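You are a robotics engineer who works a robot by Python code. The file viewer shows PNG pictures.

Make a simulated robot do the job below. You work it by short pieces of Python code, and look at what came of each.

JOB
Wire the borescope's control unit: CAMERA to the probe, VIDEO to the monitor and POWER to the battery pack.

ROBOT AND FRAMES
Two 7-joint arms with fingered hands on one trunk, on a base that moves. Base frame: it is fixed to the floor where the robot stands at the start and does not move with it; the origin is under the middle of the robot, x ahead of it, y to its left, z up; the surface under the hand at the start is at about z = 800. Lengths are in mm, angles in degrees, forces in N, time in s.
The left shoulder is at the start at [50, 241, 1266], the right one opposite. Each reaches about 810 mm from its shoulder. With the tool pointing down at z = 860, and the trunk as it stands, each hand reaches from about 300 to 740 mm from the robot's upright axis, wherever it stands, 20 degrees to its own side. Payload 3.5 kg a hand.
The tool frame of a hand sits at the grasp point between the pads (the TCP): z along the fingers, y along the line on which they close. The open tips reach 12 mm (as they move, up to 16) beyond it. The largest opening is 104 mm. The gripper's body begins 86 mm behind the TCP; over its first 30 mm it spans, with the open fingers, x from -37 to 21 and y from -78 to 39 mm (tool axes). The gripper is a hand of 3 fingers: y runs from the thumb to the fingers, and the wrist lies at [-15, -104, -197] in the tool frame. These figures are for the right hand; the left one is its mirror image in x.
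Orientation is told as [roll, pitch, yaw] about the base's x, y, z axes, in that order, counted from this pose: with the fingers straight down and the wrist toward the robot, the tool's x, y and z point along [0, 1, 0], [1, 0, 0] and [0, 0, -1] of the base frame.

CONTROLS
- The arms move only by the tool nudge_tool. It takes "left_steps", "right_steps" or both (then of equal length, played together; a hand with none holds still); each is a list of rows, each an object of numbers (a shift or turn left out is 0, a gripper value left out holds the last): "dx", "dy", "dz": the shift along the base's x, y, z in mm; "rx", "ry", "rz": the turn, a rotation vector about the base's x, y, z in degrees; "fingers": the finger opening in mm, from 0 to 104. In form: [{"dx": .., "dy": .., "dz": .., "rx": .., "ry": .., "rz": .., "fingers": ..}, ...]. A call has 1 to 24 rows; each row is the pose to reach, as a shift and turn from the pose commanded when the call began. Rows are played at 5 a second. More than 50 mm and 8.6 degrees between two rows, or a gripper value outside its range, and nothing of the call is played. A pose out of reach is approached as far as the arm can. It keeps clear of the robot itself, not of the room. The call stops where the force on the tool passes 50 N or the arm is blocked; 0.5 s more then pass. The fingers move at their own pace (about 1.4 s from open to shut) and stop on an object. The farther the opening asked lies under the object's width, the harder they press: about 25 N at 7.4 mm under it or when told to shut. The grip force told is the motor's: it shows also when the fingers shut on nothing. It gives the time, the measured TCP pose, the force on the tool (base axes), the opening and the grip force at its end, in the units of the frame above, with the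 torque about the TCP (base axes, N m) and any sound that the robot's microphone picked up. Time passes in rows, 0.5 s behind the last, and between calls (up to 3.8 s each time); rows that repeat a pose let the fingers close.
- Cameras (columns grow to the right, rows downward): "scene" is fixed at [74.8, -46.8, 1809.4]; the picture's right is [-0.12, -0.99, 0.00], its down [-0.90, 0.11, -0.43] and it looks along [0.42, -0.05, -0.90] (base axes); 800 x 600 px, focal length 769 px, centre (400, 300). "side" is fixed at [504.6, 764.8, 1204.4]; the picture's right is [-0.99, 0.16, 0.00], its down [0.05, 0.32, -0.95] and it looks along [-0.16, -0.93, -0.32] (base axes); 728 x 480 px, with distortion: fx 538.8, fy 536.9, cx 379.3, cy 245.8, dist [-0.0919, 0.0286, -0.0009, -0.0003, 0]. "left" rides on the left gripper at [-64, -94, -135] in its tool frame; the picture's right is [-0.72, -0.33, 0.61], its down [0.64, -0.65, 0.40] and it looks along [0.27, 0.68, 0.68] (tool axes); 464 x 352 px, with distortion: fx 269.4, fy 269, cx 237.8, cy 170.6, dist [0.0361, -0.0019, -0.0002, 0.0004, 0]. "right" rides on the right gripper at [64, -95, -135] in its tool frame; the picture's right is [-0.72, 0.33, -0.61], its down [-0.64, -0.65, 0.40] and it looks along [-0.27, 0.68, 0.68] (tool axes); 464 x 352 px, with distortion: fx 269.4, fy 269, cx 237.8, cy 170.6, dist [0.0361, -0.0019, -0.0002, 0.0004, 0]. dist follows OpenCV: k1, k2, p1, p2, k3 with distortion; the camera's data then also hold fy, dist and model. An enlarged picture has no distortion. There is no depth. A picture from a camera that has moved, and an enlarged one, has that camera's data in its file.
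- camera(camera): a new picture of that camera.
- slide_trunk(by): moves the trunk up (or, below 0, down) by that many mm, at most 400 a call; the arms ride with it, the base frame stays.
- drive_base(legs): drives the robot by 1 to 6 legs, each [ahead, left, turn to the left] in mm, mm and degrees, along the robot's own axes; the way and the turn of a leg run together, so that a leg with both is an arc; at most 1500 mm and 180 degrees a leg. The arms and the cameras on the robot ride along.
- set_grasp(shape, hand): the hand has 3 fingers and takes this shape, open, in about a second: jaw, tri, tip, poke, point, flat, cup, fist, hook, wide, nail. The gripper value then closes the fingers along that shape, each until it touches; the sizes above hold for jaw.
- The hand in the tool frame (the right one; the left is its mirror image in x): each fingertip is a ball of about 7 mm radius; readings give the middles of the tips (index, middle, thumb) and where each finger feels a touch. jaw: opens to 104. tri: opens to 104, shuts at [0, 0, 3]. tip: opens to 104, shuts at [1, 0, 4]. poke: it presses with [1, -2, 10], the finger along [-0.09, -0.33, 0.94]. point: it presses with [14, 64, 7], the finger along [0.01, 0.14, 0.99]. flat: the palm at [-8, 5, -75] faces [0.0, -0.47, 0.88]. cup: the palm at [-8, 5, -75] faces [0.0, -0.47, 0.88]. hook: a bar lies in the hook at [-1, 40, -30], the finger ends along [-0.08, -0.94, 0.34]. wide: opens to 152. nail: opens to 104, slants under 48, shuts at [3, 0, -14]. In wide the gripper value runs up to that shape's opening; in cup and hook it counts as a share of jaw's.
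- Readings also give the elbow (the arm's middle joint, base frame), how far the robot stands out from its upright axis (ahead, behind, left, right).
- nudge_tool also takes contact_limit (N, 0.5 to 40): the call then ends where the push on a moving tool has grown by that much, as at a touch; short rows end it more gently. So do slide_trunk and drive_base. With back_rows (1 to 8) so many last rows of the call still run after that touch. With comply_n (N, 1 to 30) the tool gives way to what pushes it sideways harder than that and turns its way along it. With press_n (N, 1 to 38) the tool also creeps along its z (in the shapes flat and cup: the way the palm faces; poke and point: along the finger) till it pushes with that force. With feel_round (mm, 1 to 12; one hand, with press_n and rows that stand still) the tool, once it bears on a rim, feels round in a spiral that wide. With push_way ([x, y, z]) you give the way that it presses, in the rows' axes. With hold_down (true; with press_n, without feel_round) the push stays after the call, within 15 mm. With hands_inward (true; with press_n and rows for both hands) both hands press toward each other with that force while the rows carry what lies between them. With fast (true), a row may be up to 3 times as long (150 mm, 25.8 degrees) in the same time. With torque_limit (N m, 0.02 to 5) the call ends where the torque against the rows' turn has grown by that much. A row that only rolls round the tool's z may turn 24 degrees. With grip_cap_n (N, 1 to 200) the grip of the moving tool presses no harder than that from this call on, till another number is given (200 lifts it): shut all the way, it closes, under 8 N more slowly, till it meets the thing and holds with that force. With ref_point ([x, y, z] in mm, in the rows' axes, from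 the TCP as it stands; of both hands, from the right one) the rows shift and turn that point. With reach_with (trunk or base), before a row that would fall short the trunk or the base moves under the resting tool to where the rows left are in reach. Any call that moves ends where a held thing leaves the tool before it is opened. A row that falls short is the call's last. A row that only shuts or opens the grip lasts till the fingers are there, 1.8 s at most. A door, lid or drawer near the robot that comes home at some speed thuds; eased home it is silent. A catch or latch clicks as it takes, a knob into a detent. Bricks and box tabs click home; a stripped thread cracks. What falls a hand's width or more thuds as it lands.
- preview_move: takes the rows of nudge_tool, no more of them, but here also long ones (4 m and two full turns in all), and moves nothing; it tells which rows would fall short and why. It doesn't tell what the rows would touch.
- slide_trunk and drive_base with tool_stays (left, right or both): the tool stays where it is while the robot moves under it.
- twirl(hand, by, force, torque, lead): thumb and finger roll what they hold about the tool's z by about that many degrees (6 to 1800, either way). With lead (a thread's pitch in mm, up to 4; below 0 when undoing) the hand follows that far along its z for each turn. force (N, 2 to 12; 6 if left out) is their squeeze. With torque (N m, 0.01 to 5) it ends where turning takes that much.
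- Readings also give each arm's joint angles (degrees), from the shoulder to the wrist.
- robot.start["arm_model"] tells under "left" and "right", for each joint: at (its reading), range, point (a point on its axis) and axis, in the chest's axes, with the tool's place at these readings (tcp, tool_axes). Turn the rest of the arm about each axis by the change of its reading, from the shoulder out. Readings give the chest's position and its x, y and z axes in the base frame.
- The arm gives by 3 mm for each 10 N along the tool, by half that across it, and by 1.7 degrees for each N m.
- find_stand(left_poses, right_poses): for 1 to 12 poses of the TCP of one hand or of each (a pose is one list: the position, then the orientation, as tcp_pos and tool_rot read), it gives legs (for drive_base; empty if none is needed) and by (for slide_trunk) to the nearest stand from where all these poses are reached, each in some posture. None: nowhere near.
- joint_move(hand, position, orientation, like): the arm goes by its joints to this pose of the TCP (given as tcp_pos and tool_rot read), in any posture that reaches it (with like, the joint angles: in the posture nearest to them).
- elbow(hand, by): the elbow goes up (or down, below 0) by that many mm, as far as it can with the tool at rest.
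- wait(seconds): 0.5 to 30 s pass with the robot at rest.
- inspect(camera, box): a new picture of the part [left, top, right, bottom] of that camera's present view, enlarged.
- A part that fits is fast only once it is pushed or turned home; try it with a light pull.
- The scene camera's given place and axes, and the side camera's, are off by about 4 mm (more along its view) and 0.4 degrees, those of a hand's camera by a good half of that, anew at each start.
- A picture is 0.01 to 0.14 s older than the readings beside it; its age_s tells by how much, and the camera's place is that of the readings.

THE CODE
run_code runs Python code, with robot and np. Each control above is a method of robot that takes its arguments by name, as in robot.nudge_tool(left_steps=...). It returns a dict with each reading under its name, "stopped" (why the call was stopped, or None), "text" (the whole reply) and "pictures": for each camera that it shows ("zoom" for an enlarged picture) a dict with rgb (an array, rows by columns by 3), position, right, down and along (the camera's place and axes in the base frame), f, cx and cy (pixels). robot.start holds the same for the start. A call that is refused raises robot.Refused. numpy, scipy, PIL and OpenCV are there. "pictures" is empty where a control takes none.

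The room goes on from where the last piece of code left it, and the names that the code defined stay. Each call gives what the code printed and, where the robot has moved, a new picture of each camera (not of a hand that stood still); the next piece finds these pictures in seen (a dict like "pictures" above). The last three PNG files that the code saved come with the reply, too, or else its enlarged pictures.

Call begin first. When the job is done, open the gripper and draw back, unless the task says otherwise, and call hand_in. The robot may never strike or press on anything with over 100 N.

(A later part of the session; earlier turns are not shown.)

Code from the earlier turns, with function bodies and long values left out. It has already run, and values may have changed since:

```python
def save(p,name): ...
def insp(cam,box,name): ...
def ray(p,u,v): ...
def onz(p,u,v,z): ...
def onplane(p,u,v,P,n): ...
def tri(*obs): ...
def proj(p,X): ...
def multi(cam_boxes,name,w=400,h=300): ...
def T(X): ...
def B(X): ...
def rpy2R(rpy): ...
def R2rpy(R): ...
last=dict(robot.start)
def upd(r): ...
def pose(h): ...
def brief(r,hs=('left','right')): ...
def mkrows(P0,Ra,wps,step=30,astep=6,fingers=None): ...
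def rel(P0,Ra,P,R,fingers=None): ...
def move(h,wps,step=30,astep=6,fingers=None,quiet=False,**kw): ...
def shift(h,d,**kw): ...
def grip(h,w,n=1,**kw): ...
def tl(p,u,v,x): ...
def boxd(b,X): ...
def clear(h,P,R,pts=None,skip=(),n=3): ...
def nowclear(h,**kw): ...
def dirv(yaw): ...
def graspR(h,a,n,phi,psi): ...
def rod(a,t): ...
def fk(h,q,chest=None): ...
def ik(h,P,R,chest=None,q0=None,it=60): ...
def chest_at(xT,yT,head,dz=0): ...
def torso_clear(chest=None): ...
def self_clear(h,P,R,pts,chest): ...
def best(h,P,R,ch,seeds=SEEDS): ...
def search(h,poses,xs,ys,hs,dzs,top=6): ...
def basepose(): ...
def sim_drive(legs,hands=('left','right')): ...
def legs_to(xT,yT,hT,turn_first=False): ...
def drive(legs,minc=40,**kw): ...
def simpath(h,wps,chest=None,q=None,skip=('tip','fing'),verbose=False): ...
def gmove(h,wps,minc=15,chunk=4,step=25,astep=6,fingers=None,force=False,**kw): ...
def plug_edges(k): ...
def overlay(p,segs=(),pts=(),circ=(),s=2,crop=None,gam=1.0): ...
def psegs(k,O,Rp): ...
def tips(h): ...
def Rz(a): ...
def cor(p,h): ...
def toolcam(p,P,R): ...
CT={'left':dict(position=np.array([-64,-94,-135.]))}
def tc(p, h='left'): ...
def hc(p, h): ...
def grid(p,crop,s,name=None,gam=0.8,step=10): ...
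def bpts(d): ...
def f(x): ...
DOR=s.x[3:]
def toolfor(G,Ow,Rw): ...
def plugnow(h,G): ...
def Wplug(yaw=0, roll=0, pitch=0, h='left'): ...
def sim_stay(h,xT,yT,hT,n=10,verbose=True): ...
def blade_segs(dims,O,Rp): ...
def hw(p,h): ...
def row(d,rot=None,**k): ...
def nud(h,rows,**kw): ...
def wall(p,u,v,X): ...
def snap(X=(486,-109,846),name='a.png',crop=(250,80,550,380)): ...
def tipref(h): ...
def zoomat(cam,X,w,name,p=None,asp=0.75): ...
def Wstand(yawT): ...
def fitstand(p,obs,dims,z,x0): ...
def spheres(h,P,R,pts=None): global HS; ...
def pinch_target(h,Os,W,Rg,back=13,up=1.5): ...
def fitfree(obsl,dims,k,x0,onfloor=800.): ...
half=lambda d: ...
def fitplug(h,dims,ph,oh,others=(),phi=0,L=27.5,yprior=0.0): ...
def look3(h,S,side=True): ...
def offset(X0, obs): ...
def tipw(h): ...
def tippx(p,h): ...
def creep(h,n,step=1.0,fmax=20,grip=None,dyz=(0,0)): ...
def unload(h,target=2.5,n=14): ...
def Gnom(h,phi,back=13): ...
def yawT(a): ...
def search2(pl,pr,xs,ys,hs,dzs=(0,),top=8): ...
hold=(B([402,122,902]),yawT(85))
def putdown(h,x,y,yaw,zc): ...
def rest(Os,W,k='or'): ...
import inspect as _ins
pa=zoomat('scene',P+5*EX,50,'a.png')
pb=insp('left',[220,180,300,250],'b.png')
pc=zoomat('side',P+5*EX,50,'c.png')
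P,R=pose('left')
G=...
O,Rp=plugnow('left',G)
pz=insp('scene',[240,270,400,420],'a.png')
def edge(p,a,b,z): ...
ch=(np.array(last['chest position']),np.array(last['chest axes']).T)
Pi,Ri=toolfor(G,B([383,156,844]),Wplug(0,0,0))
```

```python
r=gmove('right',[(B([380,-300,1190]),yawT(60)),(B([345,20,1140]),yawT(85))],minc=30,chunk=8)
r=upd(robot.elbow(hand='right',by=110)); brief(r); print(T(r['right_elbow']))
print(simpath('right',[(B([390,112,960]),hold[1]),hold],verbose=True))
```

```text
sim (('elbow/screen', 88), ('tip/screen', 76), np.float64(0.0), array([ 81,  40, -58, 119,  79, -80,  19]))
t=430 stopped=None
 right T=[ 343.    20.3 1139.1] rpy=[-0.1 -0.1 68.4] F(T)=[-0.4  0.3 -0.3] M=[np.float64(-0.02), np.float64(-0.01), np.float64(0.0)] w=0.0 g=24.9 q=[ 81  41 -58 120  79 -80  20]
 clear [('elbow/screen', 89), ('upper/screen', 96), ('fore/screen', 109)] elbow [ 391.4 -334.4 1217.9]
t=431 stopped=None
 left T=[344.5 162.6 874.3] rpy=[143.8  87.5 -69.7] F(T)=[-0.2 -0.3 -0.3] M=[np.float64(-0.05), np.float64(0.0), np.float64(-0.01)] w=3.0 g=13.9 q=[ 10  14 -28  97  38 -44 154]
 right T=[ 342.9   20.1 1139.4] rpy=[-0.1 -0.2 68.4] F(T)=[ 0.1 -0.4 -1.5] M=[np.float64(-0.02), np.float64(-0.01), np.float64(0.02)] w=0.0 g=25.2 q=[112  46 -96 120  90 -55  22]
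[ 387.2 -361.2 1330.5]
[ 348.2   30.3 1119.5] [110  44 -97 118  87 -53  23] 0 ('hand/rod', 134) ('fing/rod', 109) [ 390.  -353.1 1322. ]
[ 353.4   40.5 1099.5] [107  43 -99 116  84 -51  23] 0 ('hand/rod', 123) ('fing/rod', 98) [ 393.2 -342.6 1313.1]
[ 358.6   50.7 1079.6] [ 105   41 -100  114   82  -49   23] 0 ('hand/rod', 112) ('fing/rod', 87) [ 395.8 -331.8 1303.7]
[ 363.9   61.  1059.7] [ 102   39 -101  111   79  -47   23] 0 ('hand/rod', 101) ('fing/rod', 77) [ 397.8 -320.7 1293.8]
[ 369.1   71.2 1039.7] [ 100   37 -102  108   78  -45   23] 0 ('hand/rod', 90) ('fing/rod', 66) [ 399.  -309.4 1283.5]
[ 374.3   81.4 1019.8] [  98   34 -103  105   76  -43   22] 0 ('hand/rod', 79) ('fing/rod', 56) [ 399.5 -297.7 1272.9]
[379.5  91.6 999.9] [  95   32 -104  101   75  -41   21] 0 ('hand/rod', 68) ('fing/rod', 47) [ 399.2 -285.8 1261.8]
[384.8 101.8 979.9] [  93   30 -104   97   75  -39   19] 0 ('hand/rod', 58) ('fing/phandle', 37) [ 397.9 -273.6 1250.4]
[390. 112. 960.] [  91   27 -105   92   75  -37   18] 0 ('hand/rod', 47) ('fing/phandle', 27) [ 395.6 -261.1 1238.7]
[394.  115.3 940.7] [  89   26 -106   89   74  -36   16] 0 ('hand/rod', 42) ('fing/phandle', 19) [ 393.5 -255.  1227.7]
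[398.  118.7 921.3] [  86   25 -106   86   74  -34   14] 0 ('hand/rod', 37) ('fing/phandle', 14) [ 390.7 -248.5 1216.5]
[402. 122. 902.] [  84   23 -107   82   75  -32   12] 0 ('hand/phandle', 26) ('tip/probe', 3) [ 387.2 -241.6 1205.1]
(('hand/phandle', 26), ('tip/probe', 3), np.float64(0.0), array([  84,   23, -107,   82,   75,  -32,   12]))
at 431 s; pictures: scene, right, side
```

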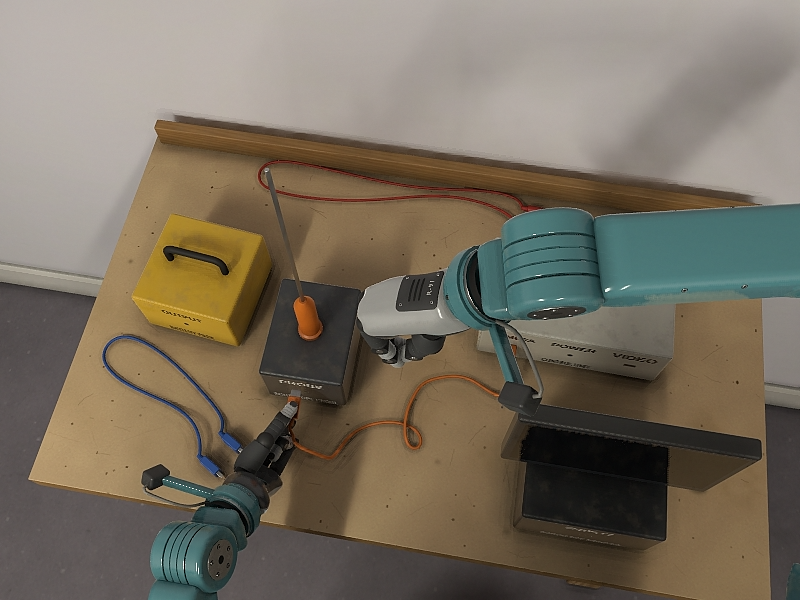

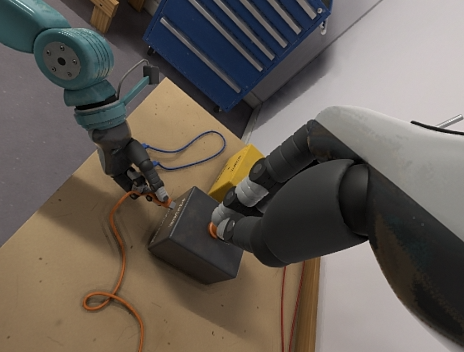

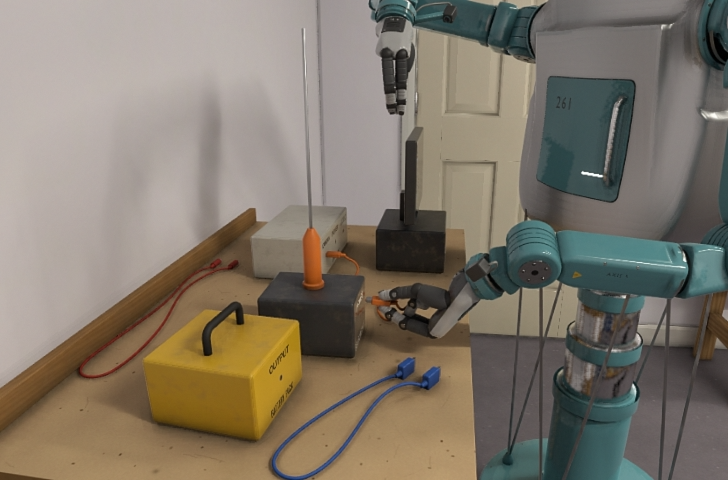

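```python
CT['right']=toolcam(seen['right'],*pose('right')); print({k:CT['right'][k] for k in('position','right','down','along')})
CT['right']['position']=np.array([64,-95,-135.])
S=np.array([383,158,845.5])
r=gmove('left',[toolfor(G,B(S+[-8.8-7,0,8]),Wplug(0.3,0,0)),toolfor(G,B(S+[-8.8-7,0,0]),Wplug(0.3,0,0))],minc=10,step=6,contact_limit=3)
p1,p2,p3=look3('left',S)
```

```text
{'position': array([  63.6,  -94.8, -135.7]), 'right': array([-0.7,  0.3, -0.6]), 'down': array([-0.6, -0.7,  0.4]), 'along': array([-0.3,  0.7,  0.7])}
sim (('hand/table', 30), ('fing/table', 10), np.float64(0.5), array([ 13,  14, -29,  92,  40, -48, 153]))
t=437 stopped=None
 left T=[348.3 157.9 844.7] rpy=[  47.9   85.5 -167.9] F(T)=[-0.1  0.9 -0.7] M=[np.float64(-0.02), np.float64(0.01), np.float64(-0.02)] w=3.0 g=13.9 q=[ 13  14 -29  92  40 -47 152]
 clear [('fing/table', 8), ('fing/blueA', 18), ('tip/probe', 23)] elbow [-114.   198.4  974.9]
O [367.8 156.9 843.2] a [100.    0.6   0.5] n [   0.5   -0.1 -100. ]
at 439 s; pictures: scene, left, side, a.png, b.png, c.png
```

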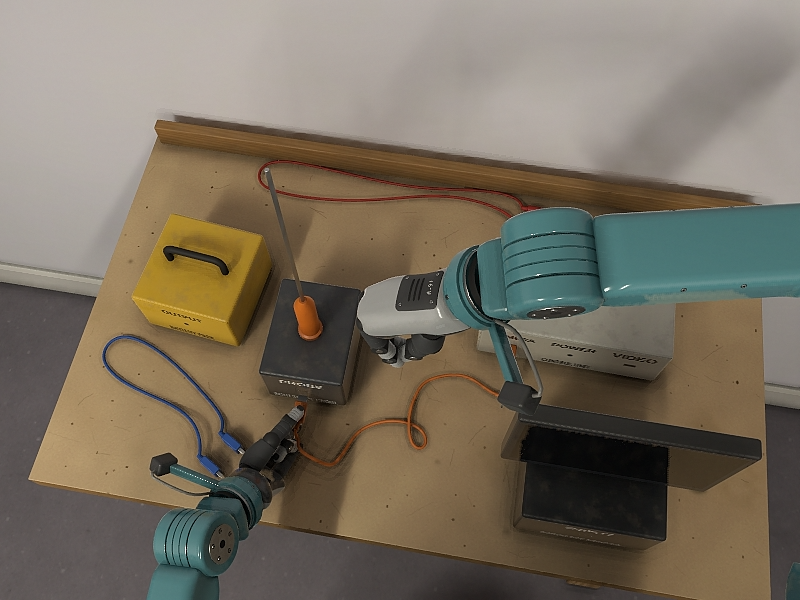

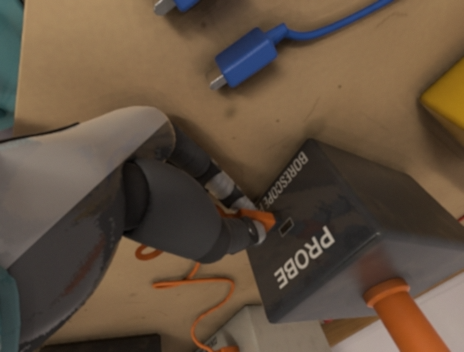

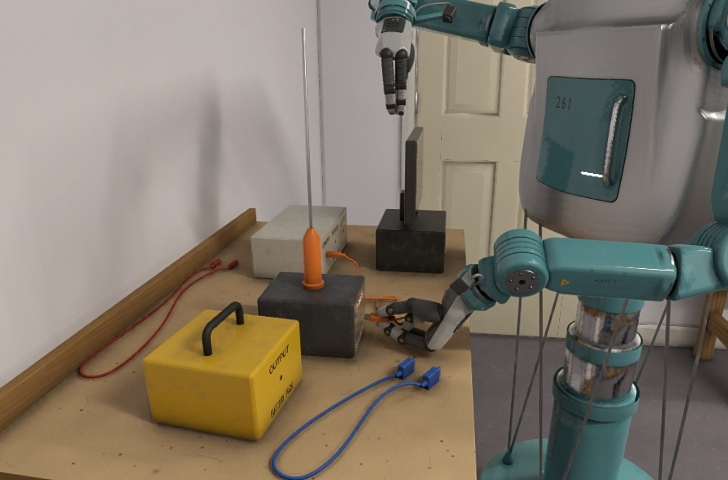

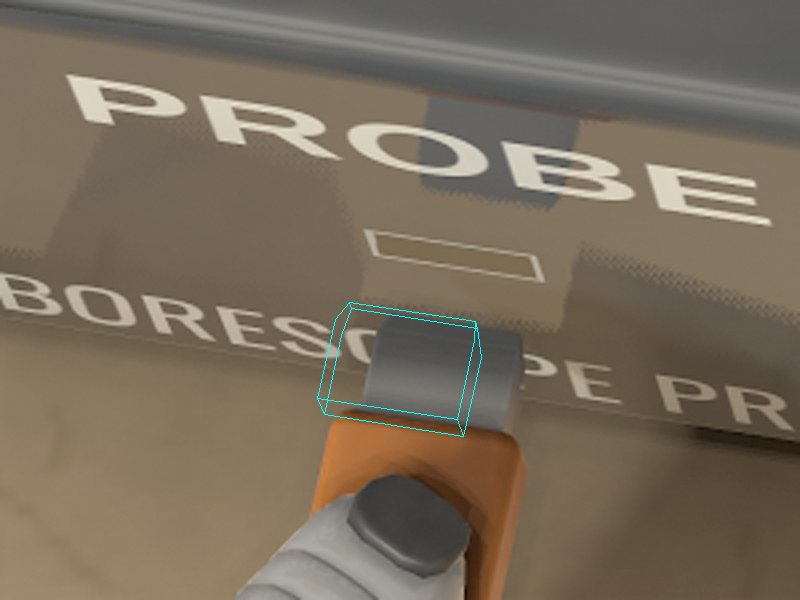

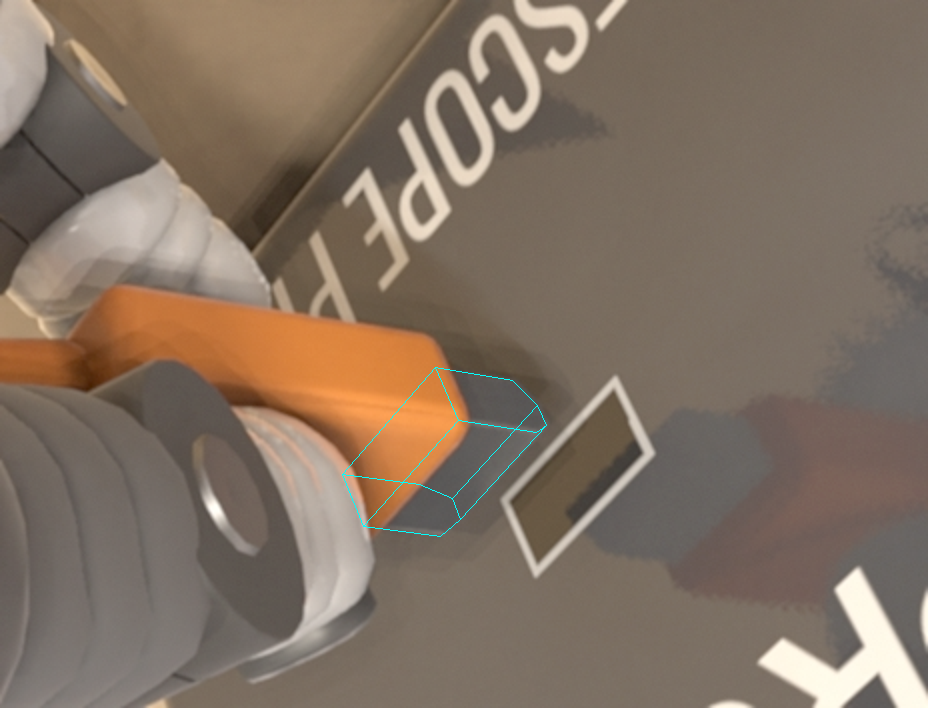

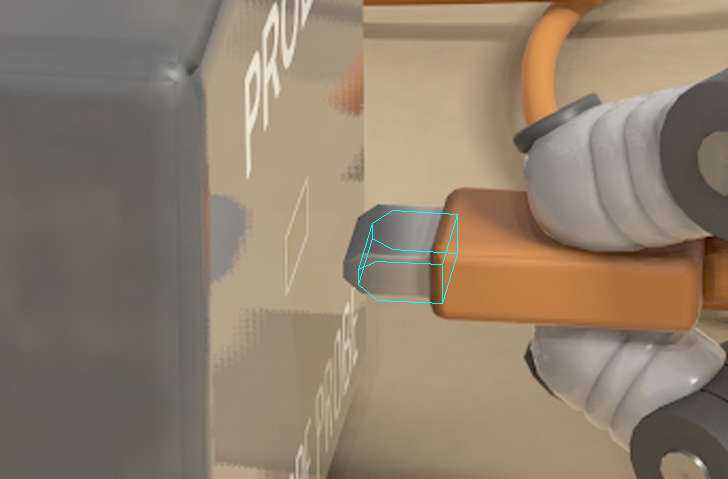

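```python
d=offset(tipw('left'),[(p1,(458,325),(455,255)),(hw(p2,'left'),tippx(p2,'left'),(288.5,238.2)),(p3,(351,248),(296.5,235.3))])
r=nud('left',[row([1.5,d[1],d[2]])]*2)
r=gmove('right',[(B([390,112,960]),hold[1]),(B([402,122,915]),hold[1])],minc=20,chunk=4)
print(T(last['left_tcp_pos']))
```

```text
offset [5.4 1.3 1.6] res 0.16
t=443 stopped=None
 left T=[350.5 159.7 847.6] rpy=[  47.4   85.6 -168.4] F(T)=[-0.3 -0.5 -0.5] M=[np.float64(0.02), np.float64(0.02), np.float64(-0.03)] w=3.0 g=14.6 q=[ 14  14 -29  92  40 -48 152]
   left_touch [[-1.1, 6.4, 4.4], None, [0.1, -3.9, 3.2]]
sim (('hand/rod', 32), ('fing/phandle', 9), np.float64(0.0), array([  86,   24, -106,   84,   75,  -33,   12]))
t=447 stopped=None
 right T=[405.2 122.1 917.7] rpy=[ 0.1  0.1 68.3] F(T)=[-0.3 -0.1  0.8] M=[np.float64(-0.02), np.float64(0.0), np.float64(0.0)] w=0.0 g=25.2 q=[  86   24 -106   83   77  -33   11]
 clear [('fing/phandle', 7), ('fing/rod', 14), ('tip/probe', 18)] elbow [ 390.1 -240.8 1213.9]
[350.4 159.8 847.8]
at 447 s; pictures: scene, right, side
```

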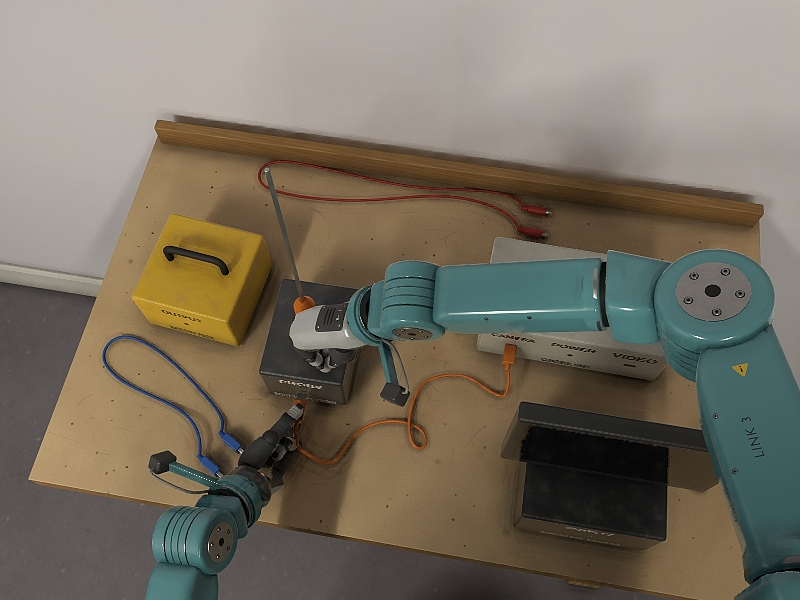

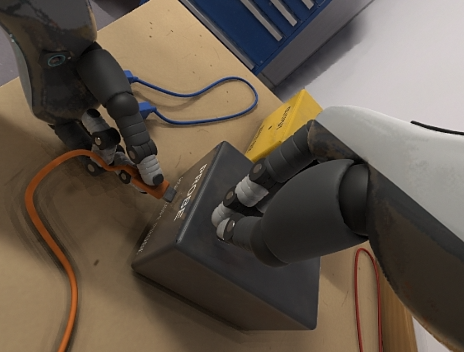

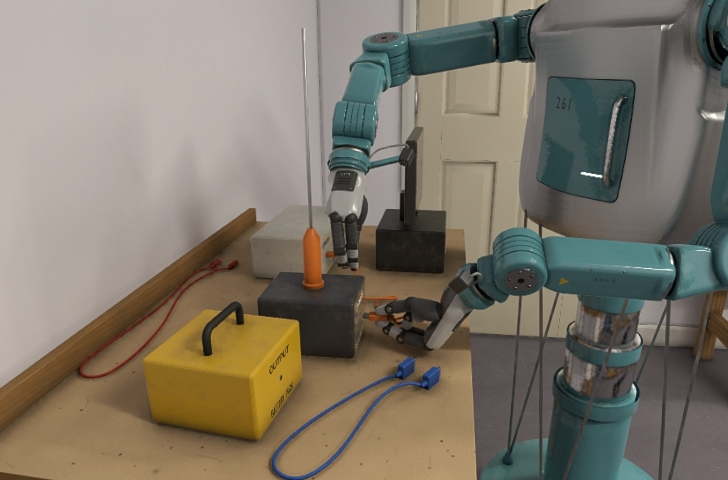

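```python
r=nud('right',[row([0,min(3,i),-1.5*i]) for i in range(1,17)],contact_limit=3)
r=nud('right',[row([-0.5,-0.5,0])]*14,press_n=24,hold_down=True)
p1,p2,p3=look3('left',S)
```

```text
t=454 stopped=stopped in row 13 (right hand): the force on the tool changed by as much as was asked; the commanded pose now lies on the row's line, as far along as the tool got
 right T=[403.3 125.3 901.5] rpy=[ 0.1  0.1 68.3] F(T)=[ 0.4 -0.5  1.2] M=[np.float64(0.02), np.float64(0.0), np.float64(0.03)] w=0.0 g=24.8 q=[  84   22 -106   81   76  -32   11]
t=457 stopped=None
 right T=[403.9 125.9 901.3] rpy=[-0.1 -0.4 68.2] F(T)=[-0.7 -5.6 23.2] M=[np.float64(-0.06), np.float64(0.11), np.float64(0.01)] w=0.0 g=24.8 q=[  84   22 -106   80   76  -31   11]
   right_mean force [ 0.6 -4.1 22.7]
O [368.  156.5 846. ] a [100.    0.4   0.7] n [   0.7    0.2 -100. ]
at 459 s; pictures: scene, right, side, a.png, b.png, c.png
```

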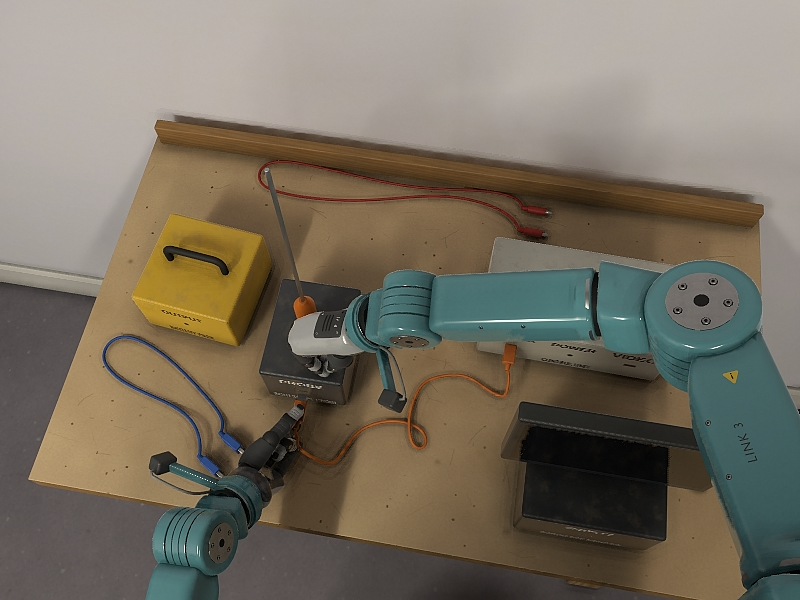

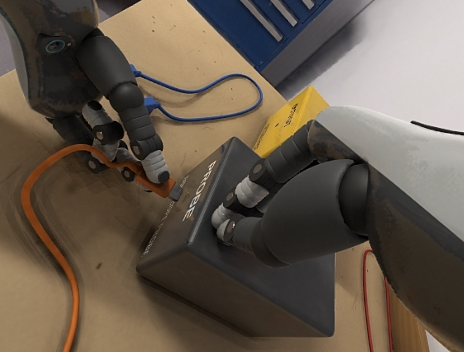

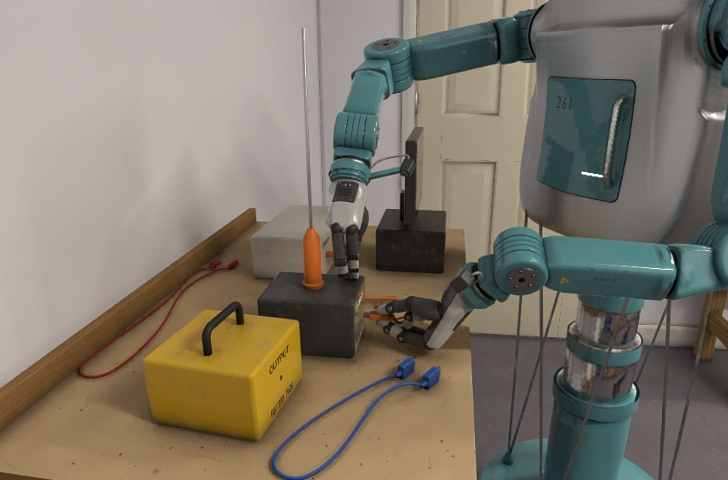

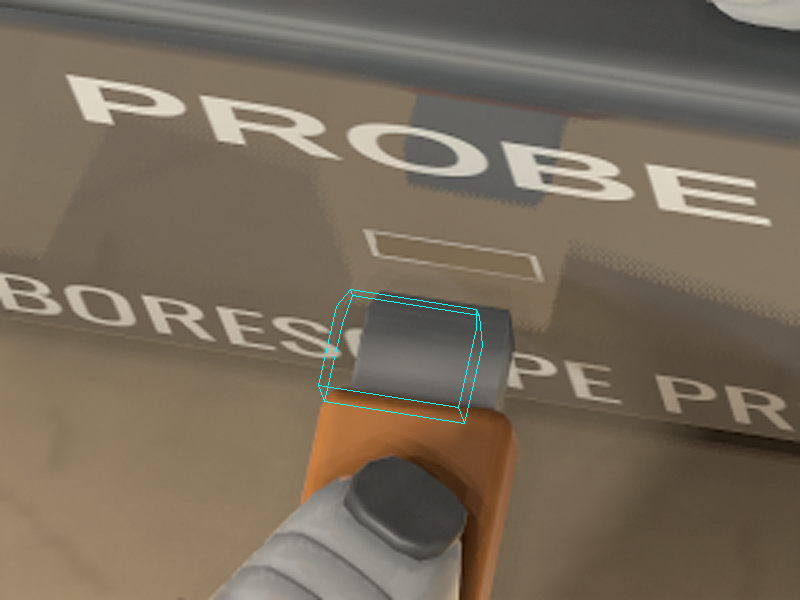

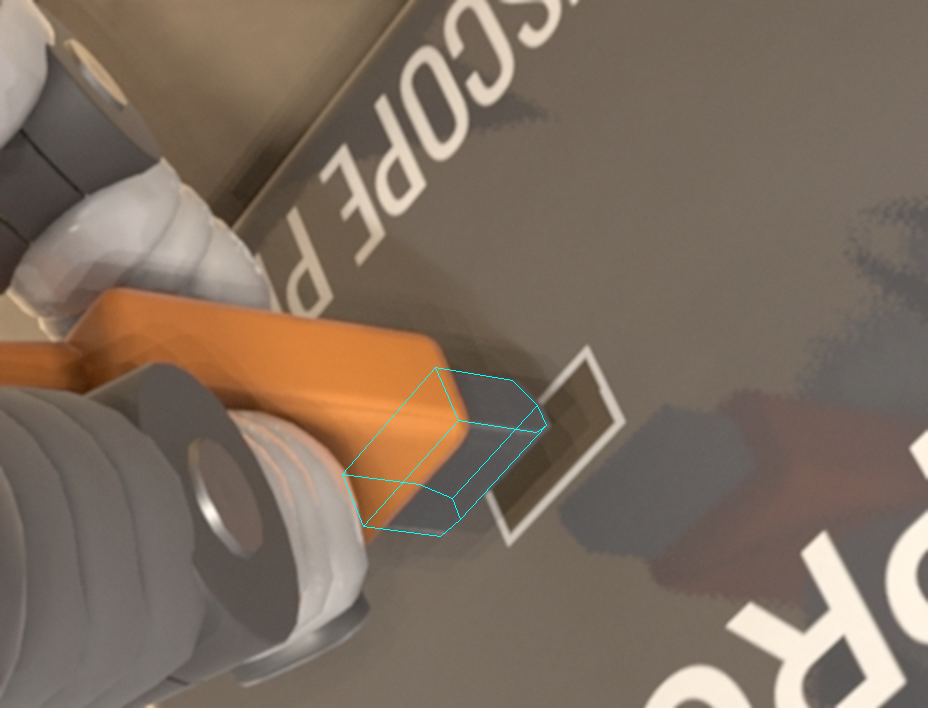

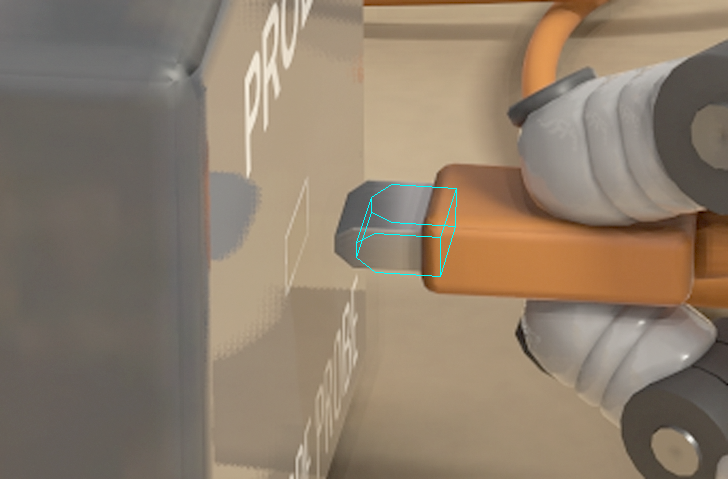

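```python
d=offset(tipw('left'),[(p1,(447,301),(455,255)),(hw(p2,'left'),tippx(p2,'left')+[0,0.5],(274.5,223)),(p3,(343,224),(296.5,235.3))])
r=nud('left',[row([0.5,d[1],d[2]])]*2)
r=nud('left',[row([0.7*i,0,0]) for i in range(1,12)],contact_limit=4)
p1,p2,p3=look3('left',S)
```

```text
offset [ 4.7  0.6 -1.5] res 0.26
t=464 stopped=None
 left T=[349.4 159.6 846.1] rpy=[  46.9   85.7 -169.1] F(T)=[0.6 0.1 1.1] M=[np.float64(-0.02), np.float64(0.02), np.float64(0.0)] w=3.0 g=14.1 q=[ 14  14 -29  91  41 -47 151]
   left_touch [[-1.0, 5.5, 3.7], None, [-0.4, -2.8, 3.0]]
t=466 stopped=None
 left T=[356.2 160.1 845.7] rpy=[  46.9   85.7 -169.1] F(T)=[-3.3 -0.1  0.4] M=[np.float64(-0.02), np.float64(-0.01), np.float64(0.02)] w=3.0 g=13.5 q=[ 15  13 -29  89  41 -47 151]
   left_touch [[-0.4, 6.4, 4.2], None, [0.9, -2.9, 3.1]]
O [375.7 159.1 844.2] a [100.    0.3   0.7] n [   0.7    0.2 -100. ]
at 466 s; pictures: scene, left, side, a.png, b.png, c.png
```

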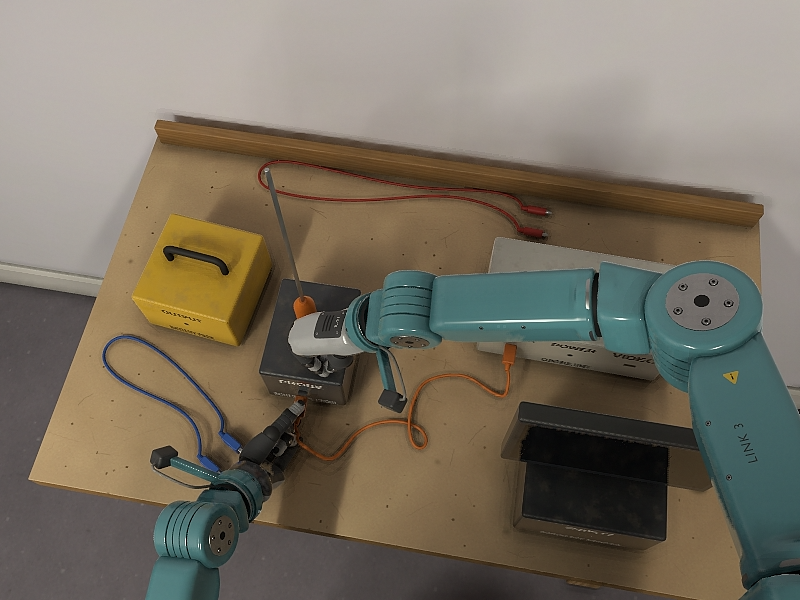

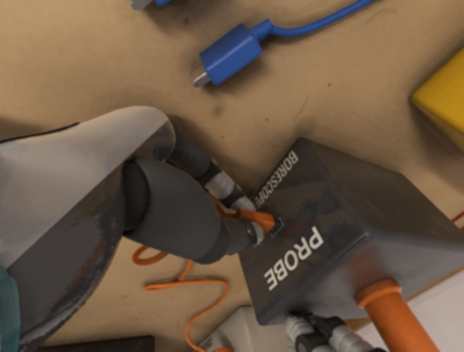

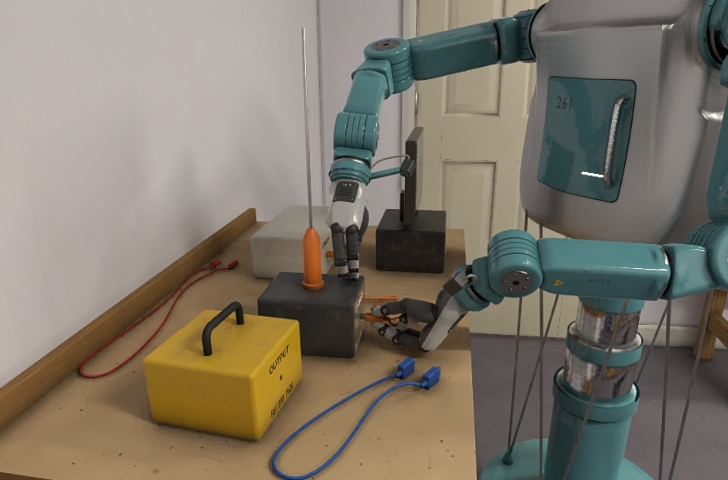

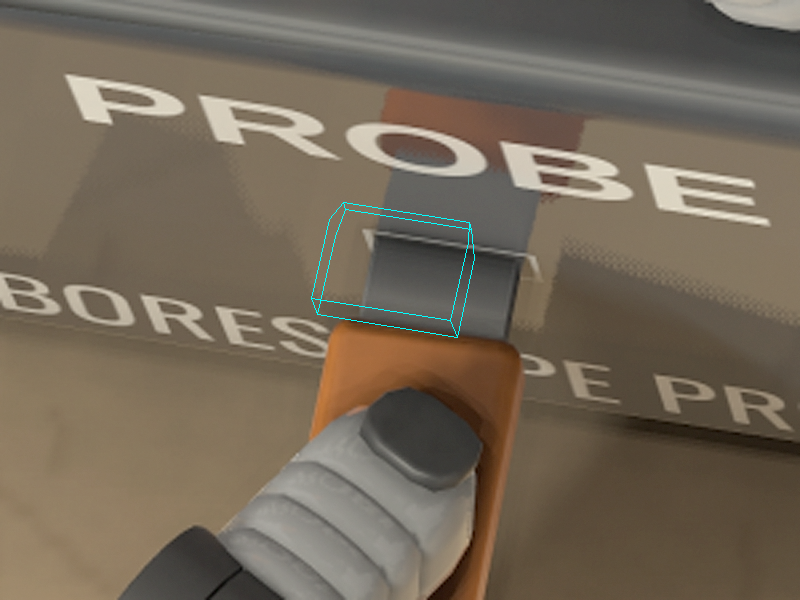

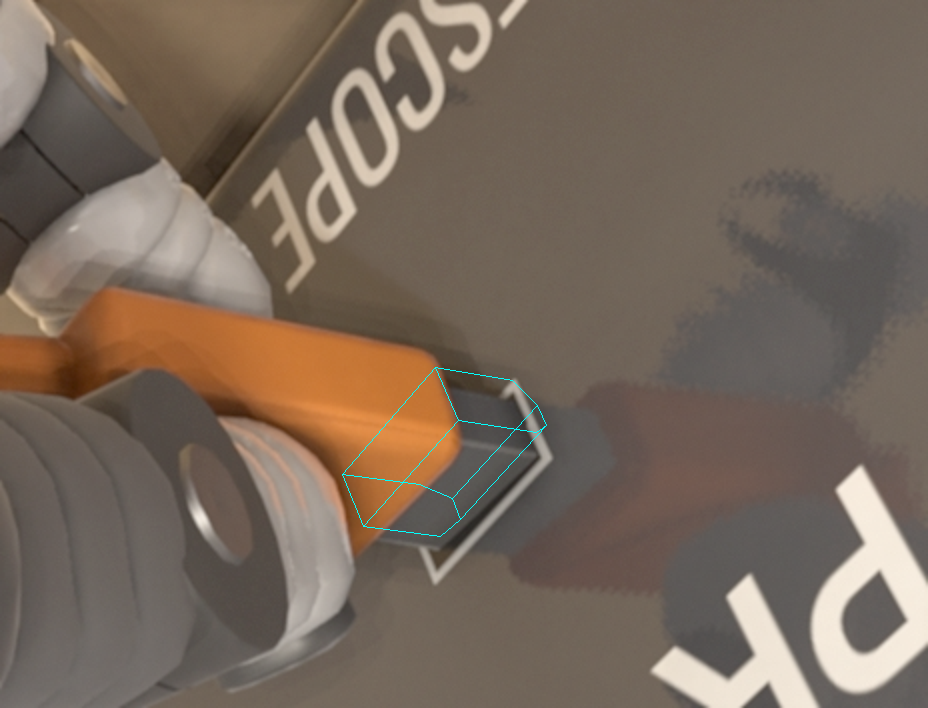

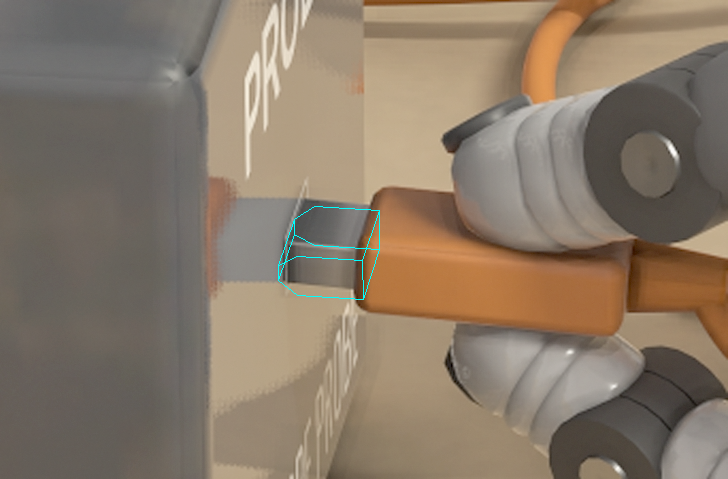

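```python
def creep(h,n,step=1.0,fmax=20,grip=None,dyz=(0,0),ax=None):
    for i in range(n):
        kw={'grip_cap_n':grip} if grip else {}
        d=[step,dyz[0],dyz[1]] if ax is None else list(np.array(ax)*step+np.array([0,dyz[0],dyz[1]]))
        r=upd(robot.nudge_tool(**{h+'_steps':[row(d,fingers=0)]*3},**kw)); F=T(r[h+'_mean force'])
        print(i,T(r[h+'_tcp_pos']),'F',F,'w',r[h+'_width'],r.get(h+'_touch'),r.get('heard'))
        if r.get('heard') or -F[0]>fmax or np.abs(F[1:]).max()>7 or r['stopped']: break
    return r
r=nud('left',[row([0,0,0.7],fingers=0)]*3,grip_cap_n=19)
r=creep('left',7,fmax=14,grip=19)
p1,p2,p3=look3('left',S)
```

```text
t=467 stopped=None
 left T=[356.6 160.2 846.1] rpy=[  46.2   85.6 -169.7] F(T)=[-3.7  0.7  0. ] M=[np.float64(0.0), np.float64(-0.01), np.float64(-0.03)] w=2.1 g=18.8 q=[ 15  13 -29  90  41 -48 151]
   left_mean force [-3.3  0.4  0.3]
   left_touch [[0.0, 7.1, 4.2], None, [0.8, -2.2, 3.2]]
0 [356.7 160.4 844.8] F [-5.6  0.7  0.8] w 2.1 [[-1.0, 5.9, 3.8], None, [0.8, -2.7, 2.7]] None
1 [356.8 160.5 844.9] F [-6.3  0.4  0.8] w 2.1 [[0.0, 7.5, 4.0], None, [1.0, -1.7, 3.2]] None
2 [357.1 160.8 844.8] F [-7.8  0.4  0.8] w 2.1 [[-0.8, 6.6, 4.6], None, [0.9, -2.2, 3.4]] None
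3 [357.5 160.4 844.7] F [-10.    0.9   0.5] w 2.1 [[0.3, 6.5, 3.2], None, [1.0, -2.4, 3.4]] None
4 [357.6 160.4 844.3] F [-10.9   0.9   0.7] w 2.1 [[0.0, 7.2, 4.2], None, [1.4, -2.1, 2.6]] None
5 [358.6 160.8 845.5] F [-12.1   0.7   1.4] w 2.1 [[-0.6, 6.5, 3.8], None, [1.5, -1.6, 2.9]] None
6 [358.9 161.3 845.5] F [-14.4   0.9   1.5] w 2.1 [[0.4, 6.5, 4.1], None, [1.6, -2.3, 3.3]] None
O [378.4 160.2 843.9] a [100.    0.3   0.1] n [   0.1    0.1 -100. ]
at 472 s; pictures: scene, side, a.png, b.png, c.png
```

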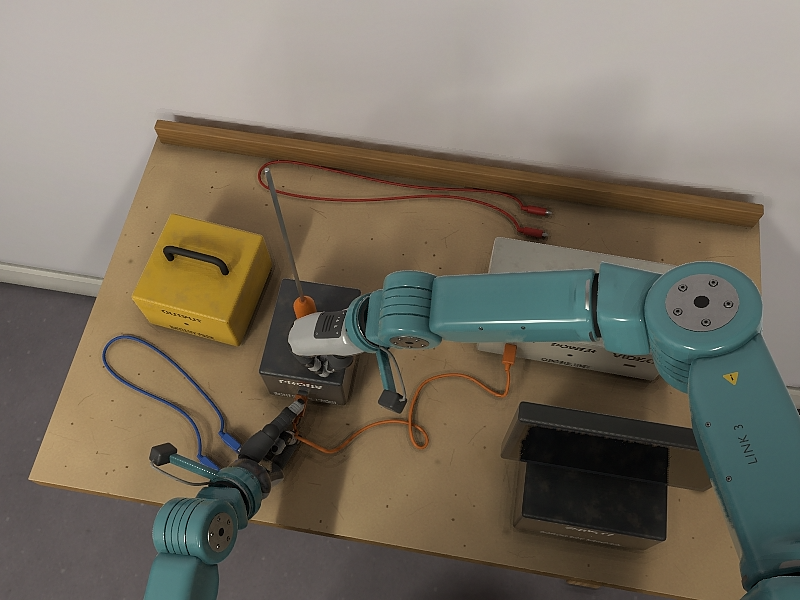

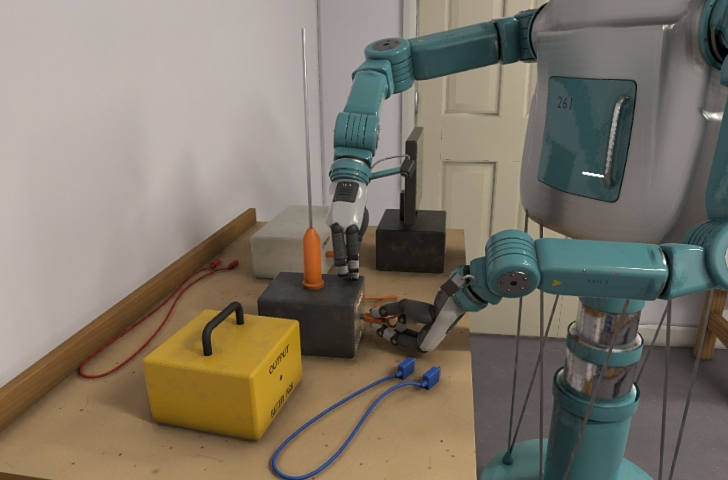

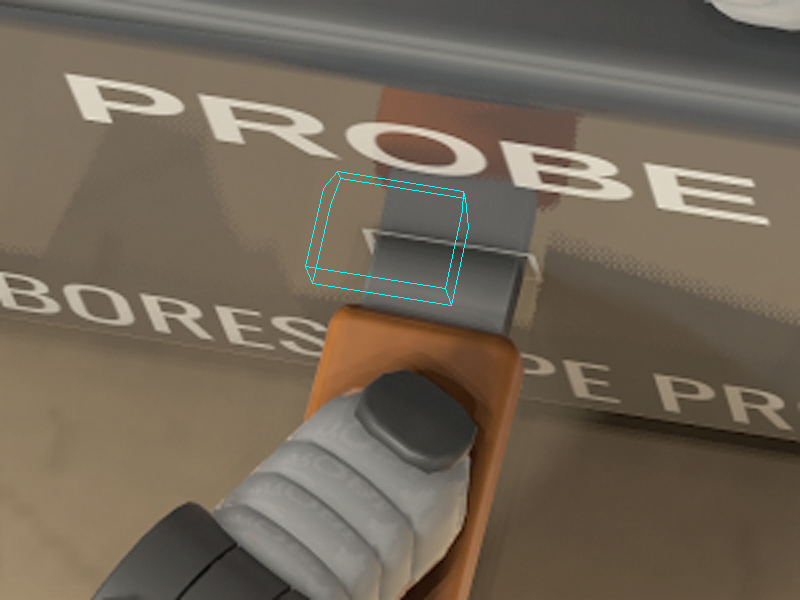

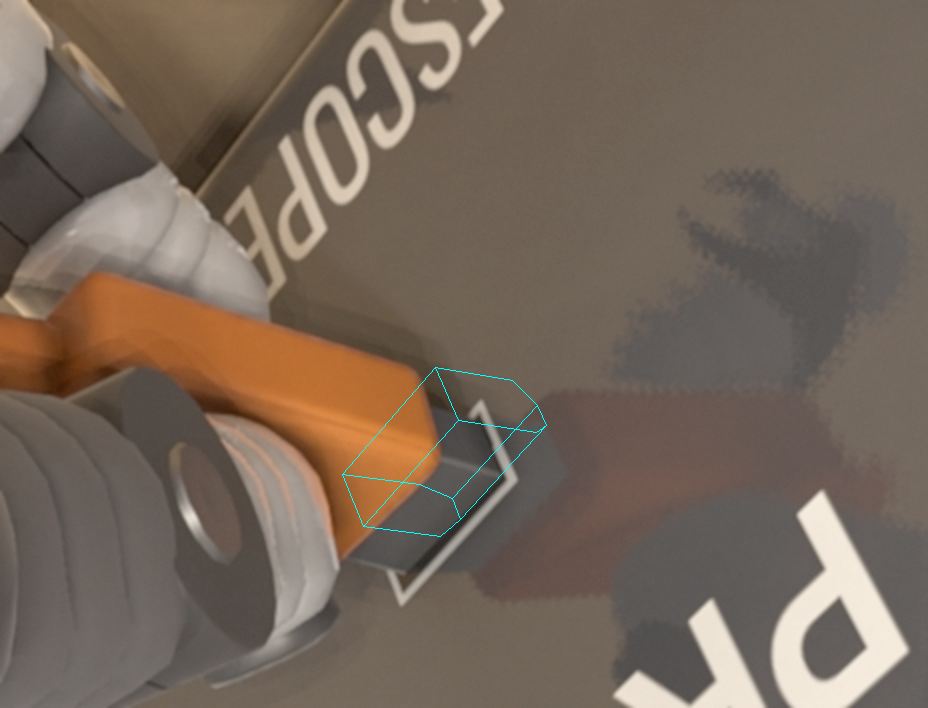

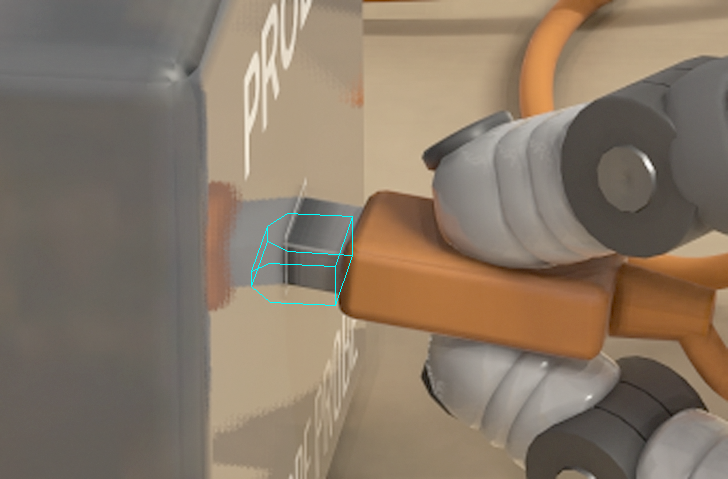

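```python
r=creep('left',4,step=0.0,fmax=18,grip=19,dyz=(-0.35,0.7))
p1,p2,p3=look3('left',S)
```

```text
0 [359.7 162.2 844.8] F [-13.    1.7   0.5] w 2.1 [[-0.5, 7.2, 4.5], None, [2.4, -1.4, 3.2]] None
1 [359.7 162.1 845.1] F [-12.5   1.9   0.2] w 2.1 [[-0.3, 7.3, 3.8], None, [1.7, -2.1, 3.7]] None
2 [359.7 162.  845.3] F [-12.9   1.6  -0.4] w 2.1 [[-0.6, 6.7, 4.2], None, [1.8, -1.4, 2.9]] None
3 [359.5 160.2 846.9] F [-10.6   1.5  -1.8] w 2.1 [[-0.8, 7.4, 4.3], None, [0.6, -2.3, 2.8]] None
O [379.  159.2 845.2] a [100.    0.4  -0.3] n [  -0.3    0.1 -100. ]
at 475 s; pictures: scene, side, a.png, b.png, c.png
```

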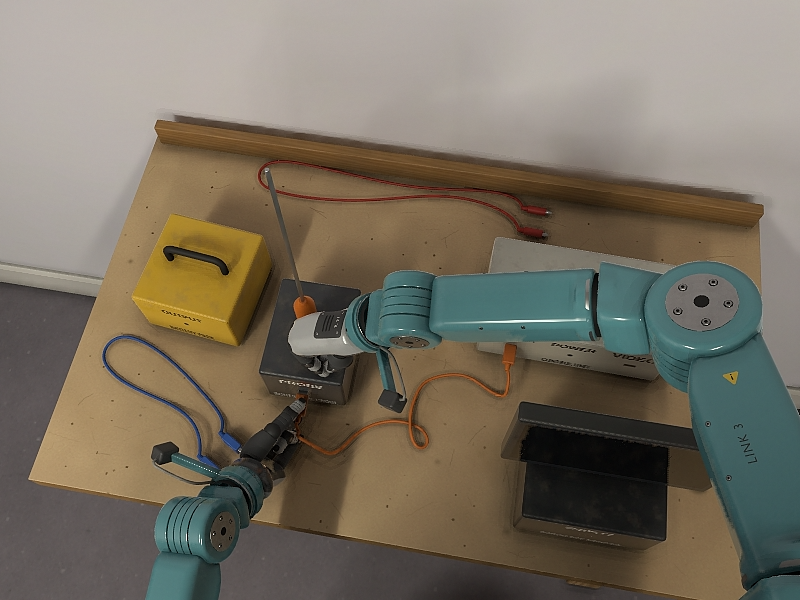

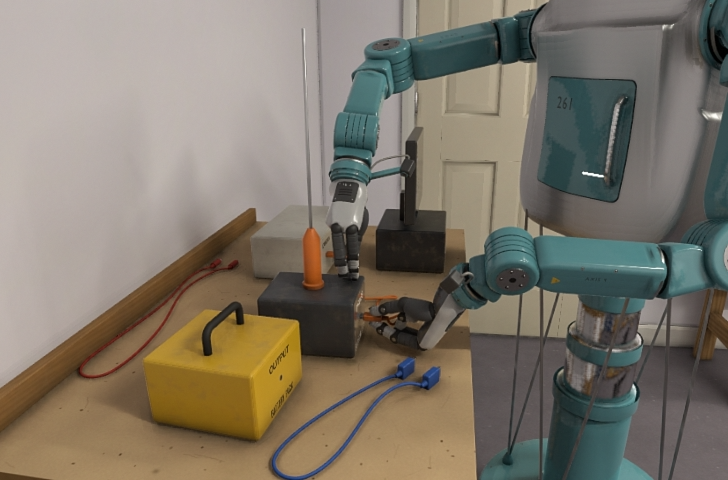

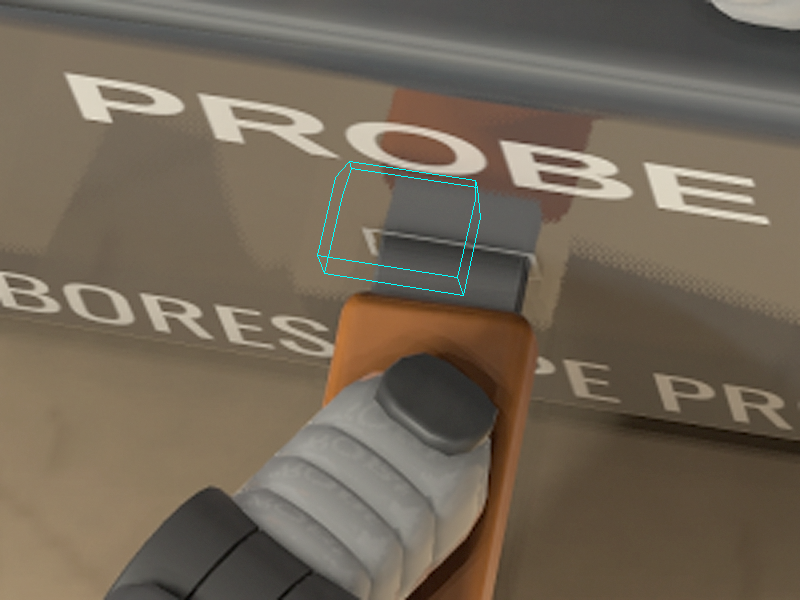

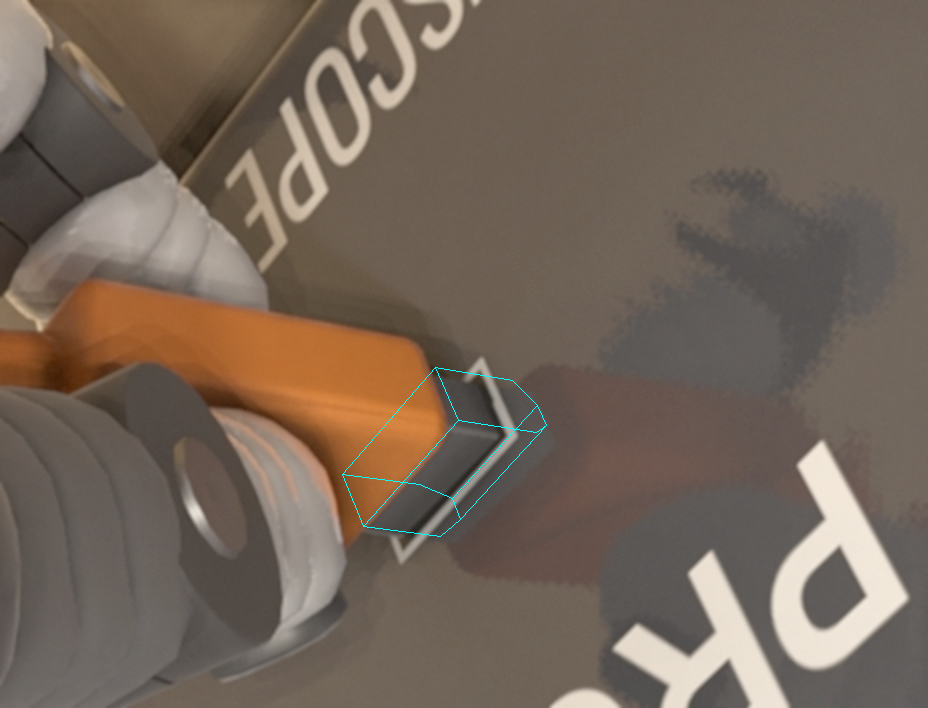

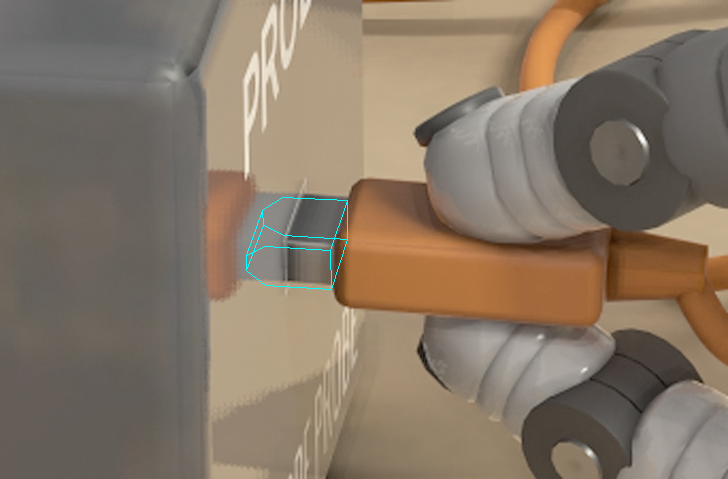

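```python
r=creep('left',9,step=1.0,fmax=19,grip=19,dyz=(0.0,0.25))
p1,p2,p3=look3('left',S)
```

```text
0 [359.2 160.1 846.5] F [-13.2   1.1  -0.7] w 2.1 [[0.6, 6.8, 4.1], None, [0.8, -2.5, 3.9]] None
1 [359.6 159.9 846.4] F [-14.1   1.6  -0.4] w 2.1 [[-0.7, 7.0, 3.8], None, [0.9, -1.6, 3.3]] None
2 [361.1 159.  845.2] F [-15.7   1.3  -0.5] w 2.1 [[-1.2, 6.8, 4.1], None, [1.4, -2.1, 3.5]] None
3 [364.1 159.1 846.6] F [-11.4   1.4  -2.1] w 2.1 [[-0.3, 7.3, 3.4], None, [1.1, -2.0, 2.8]] snap
O [383.6 158.  844.9] a [100.    0.1  -0.4] n [  -0.4    0.1 -100. ]
at 478 s; pictures: scene, left, side, a.png, b.png, c.png
```

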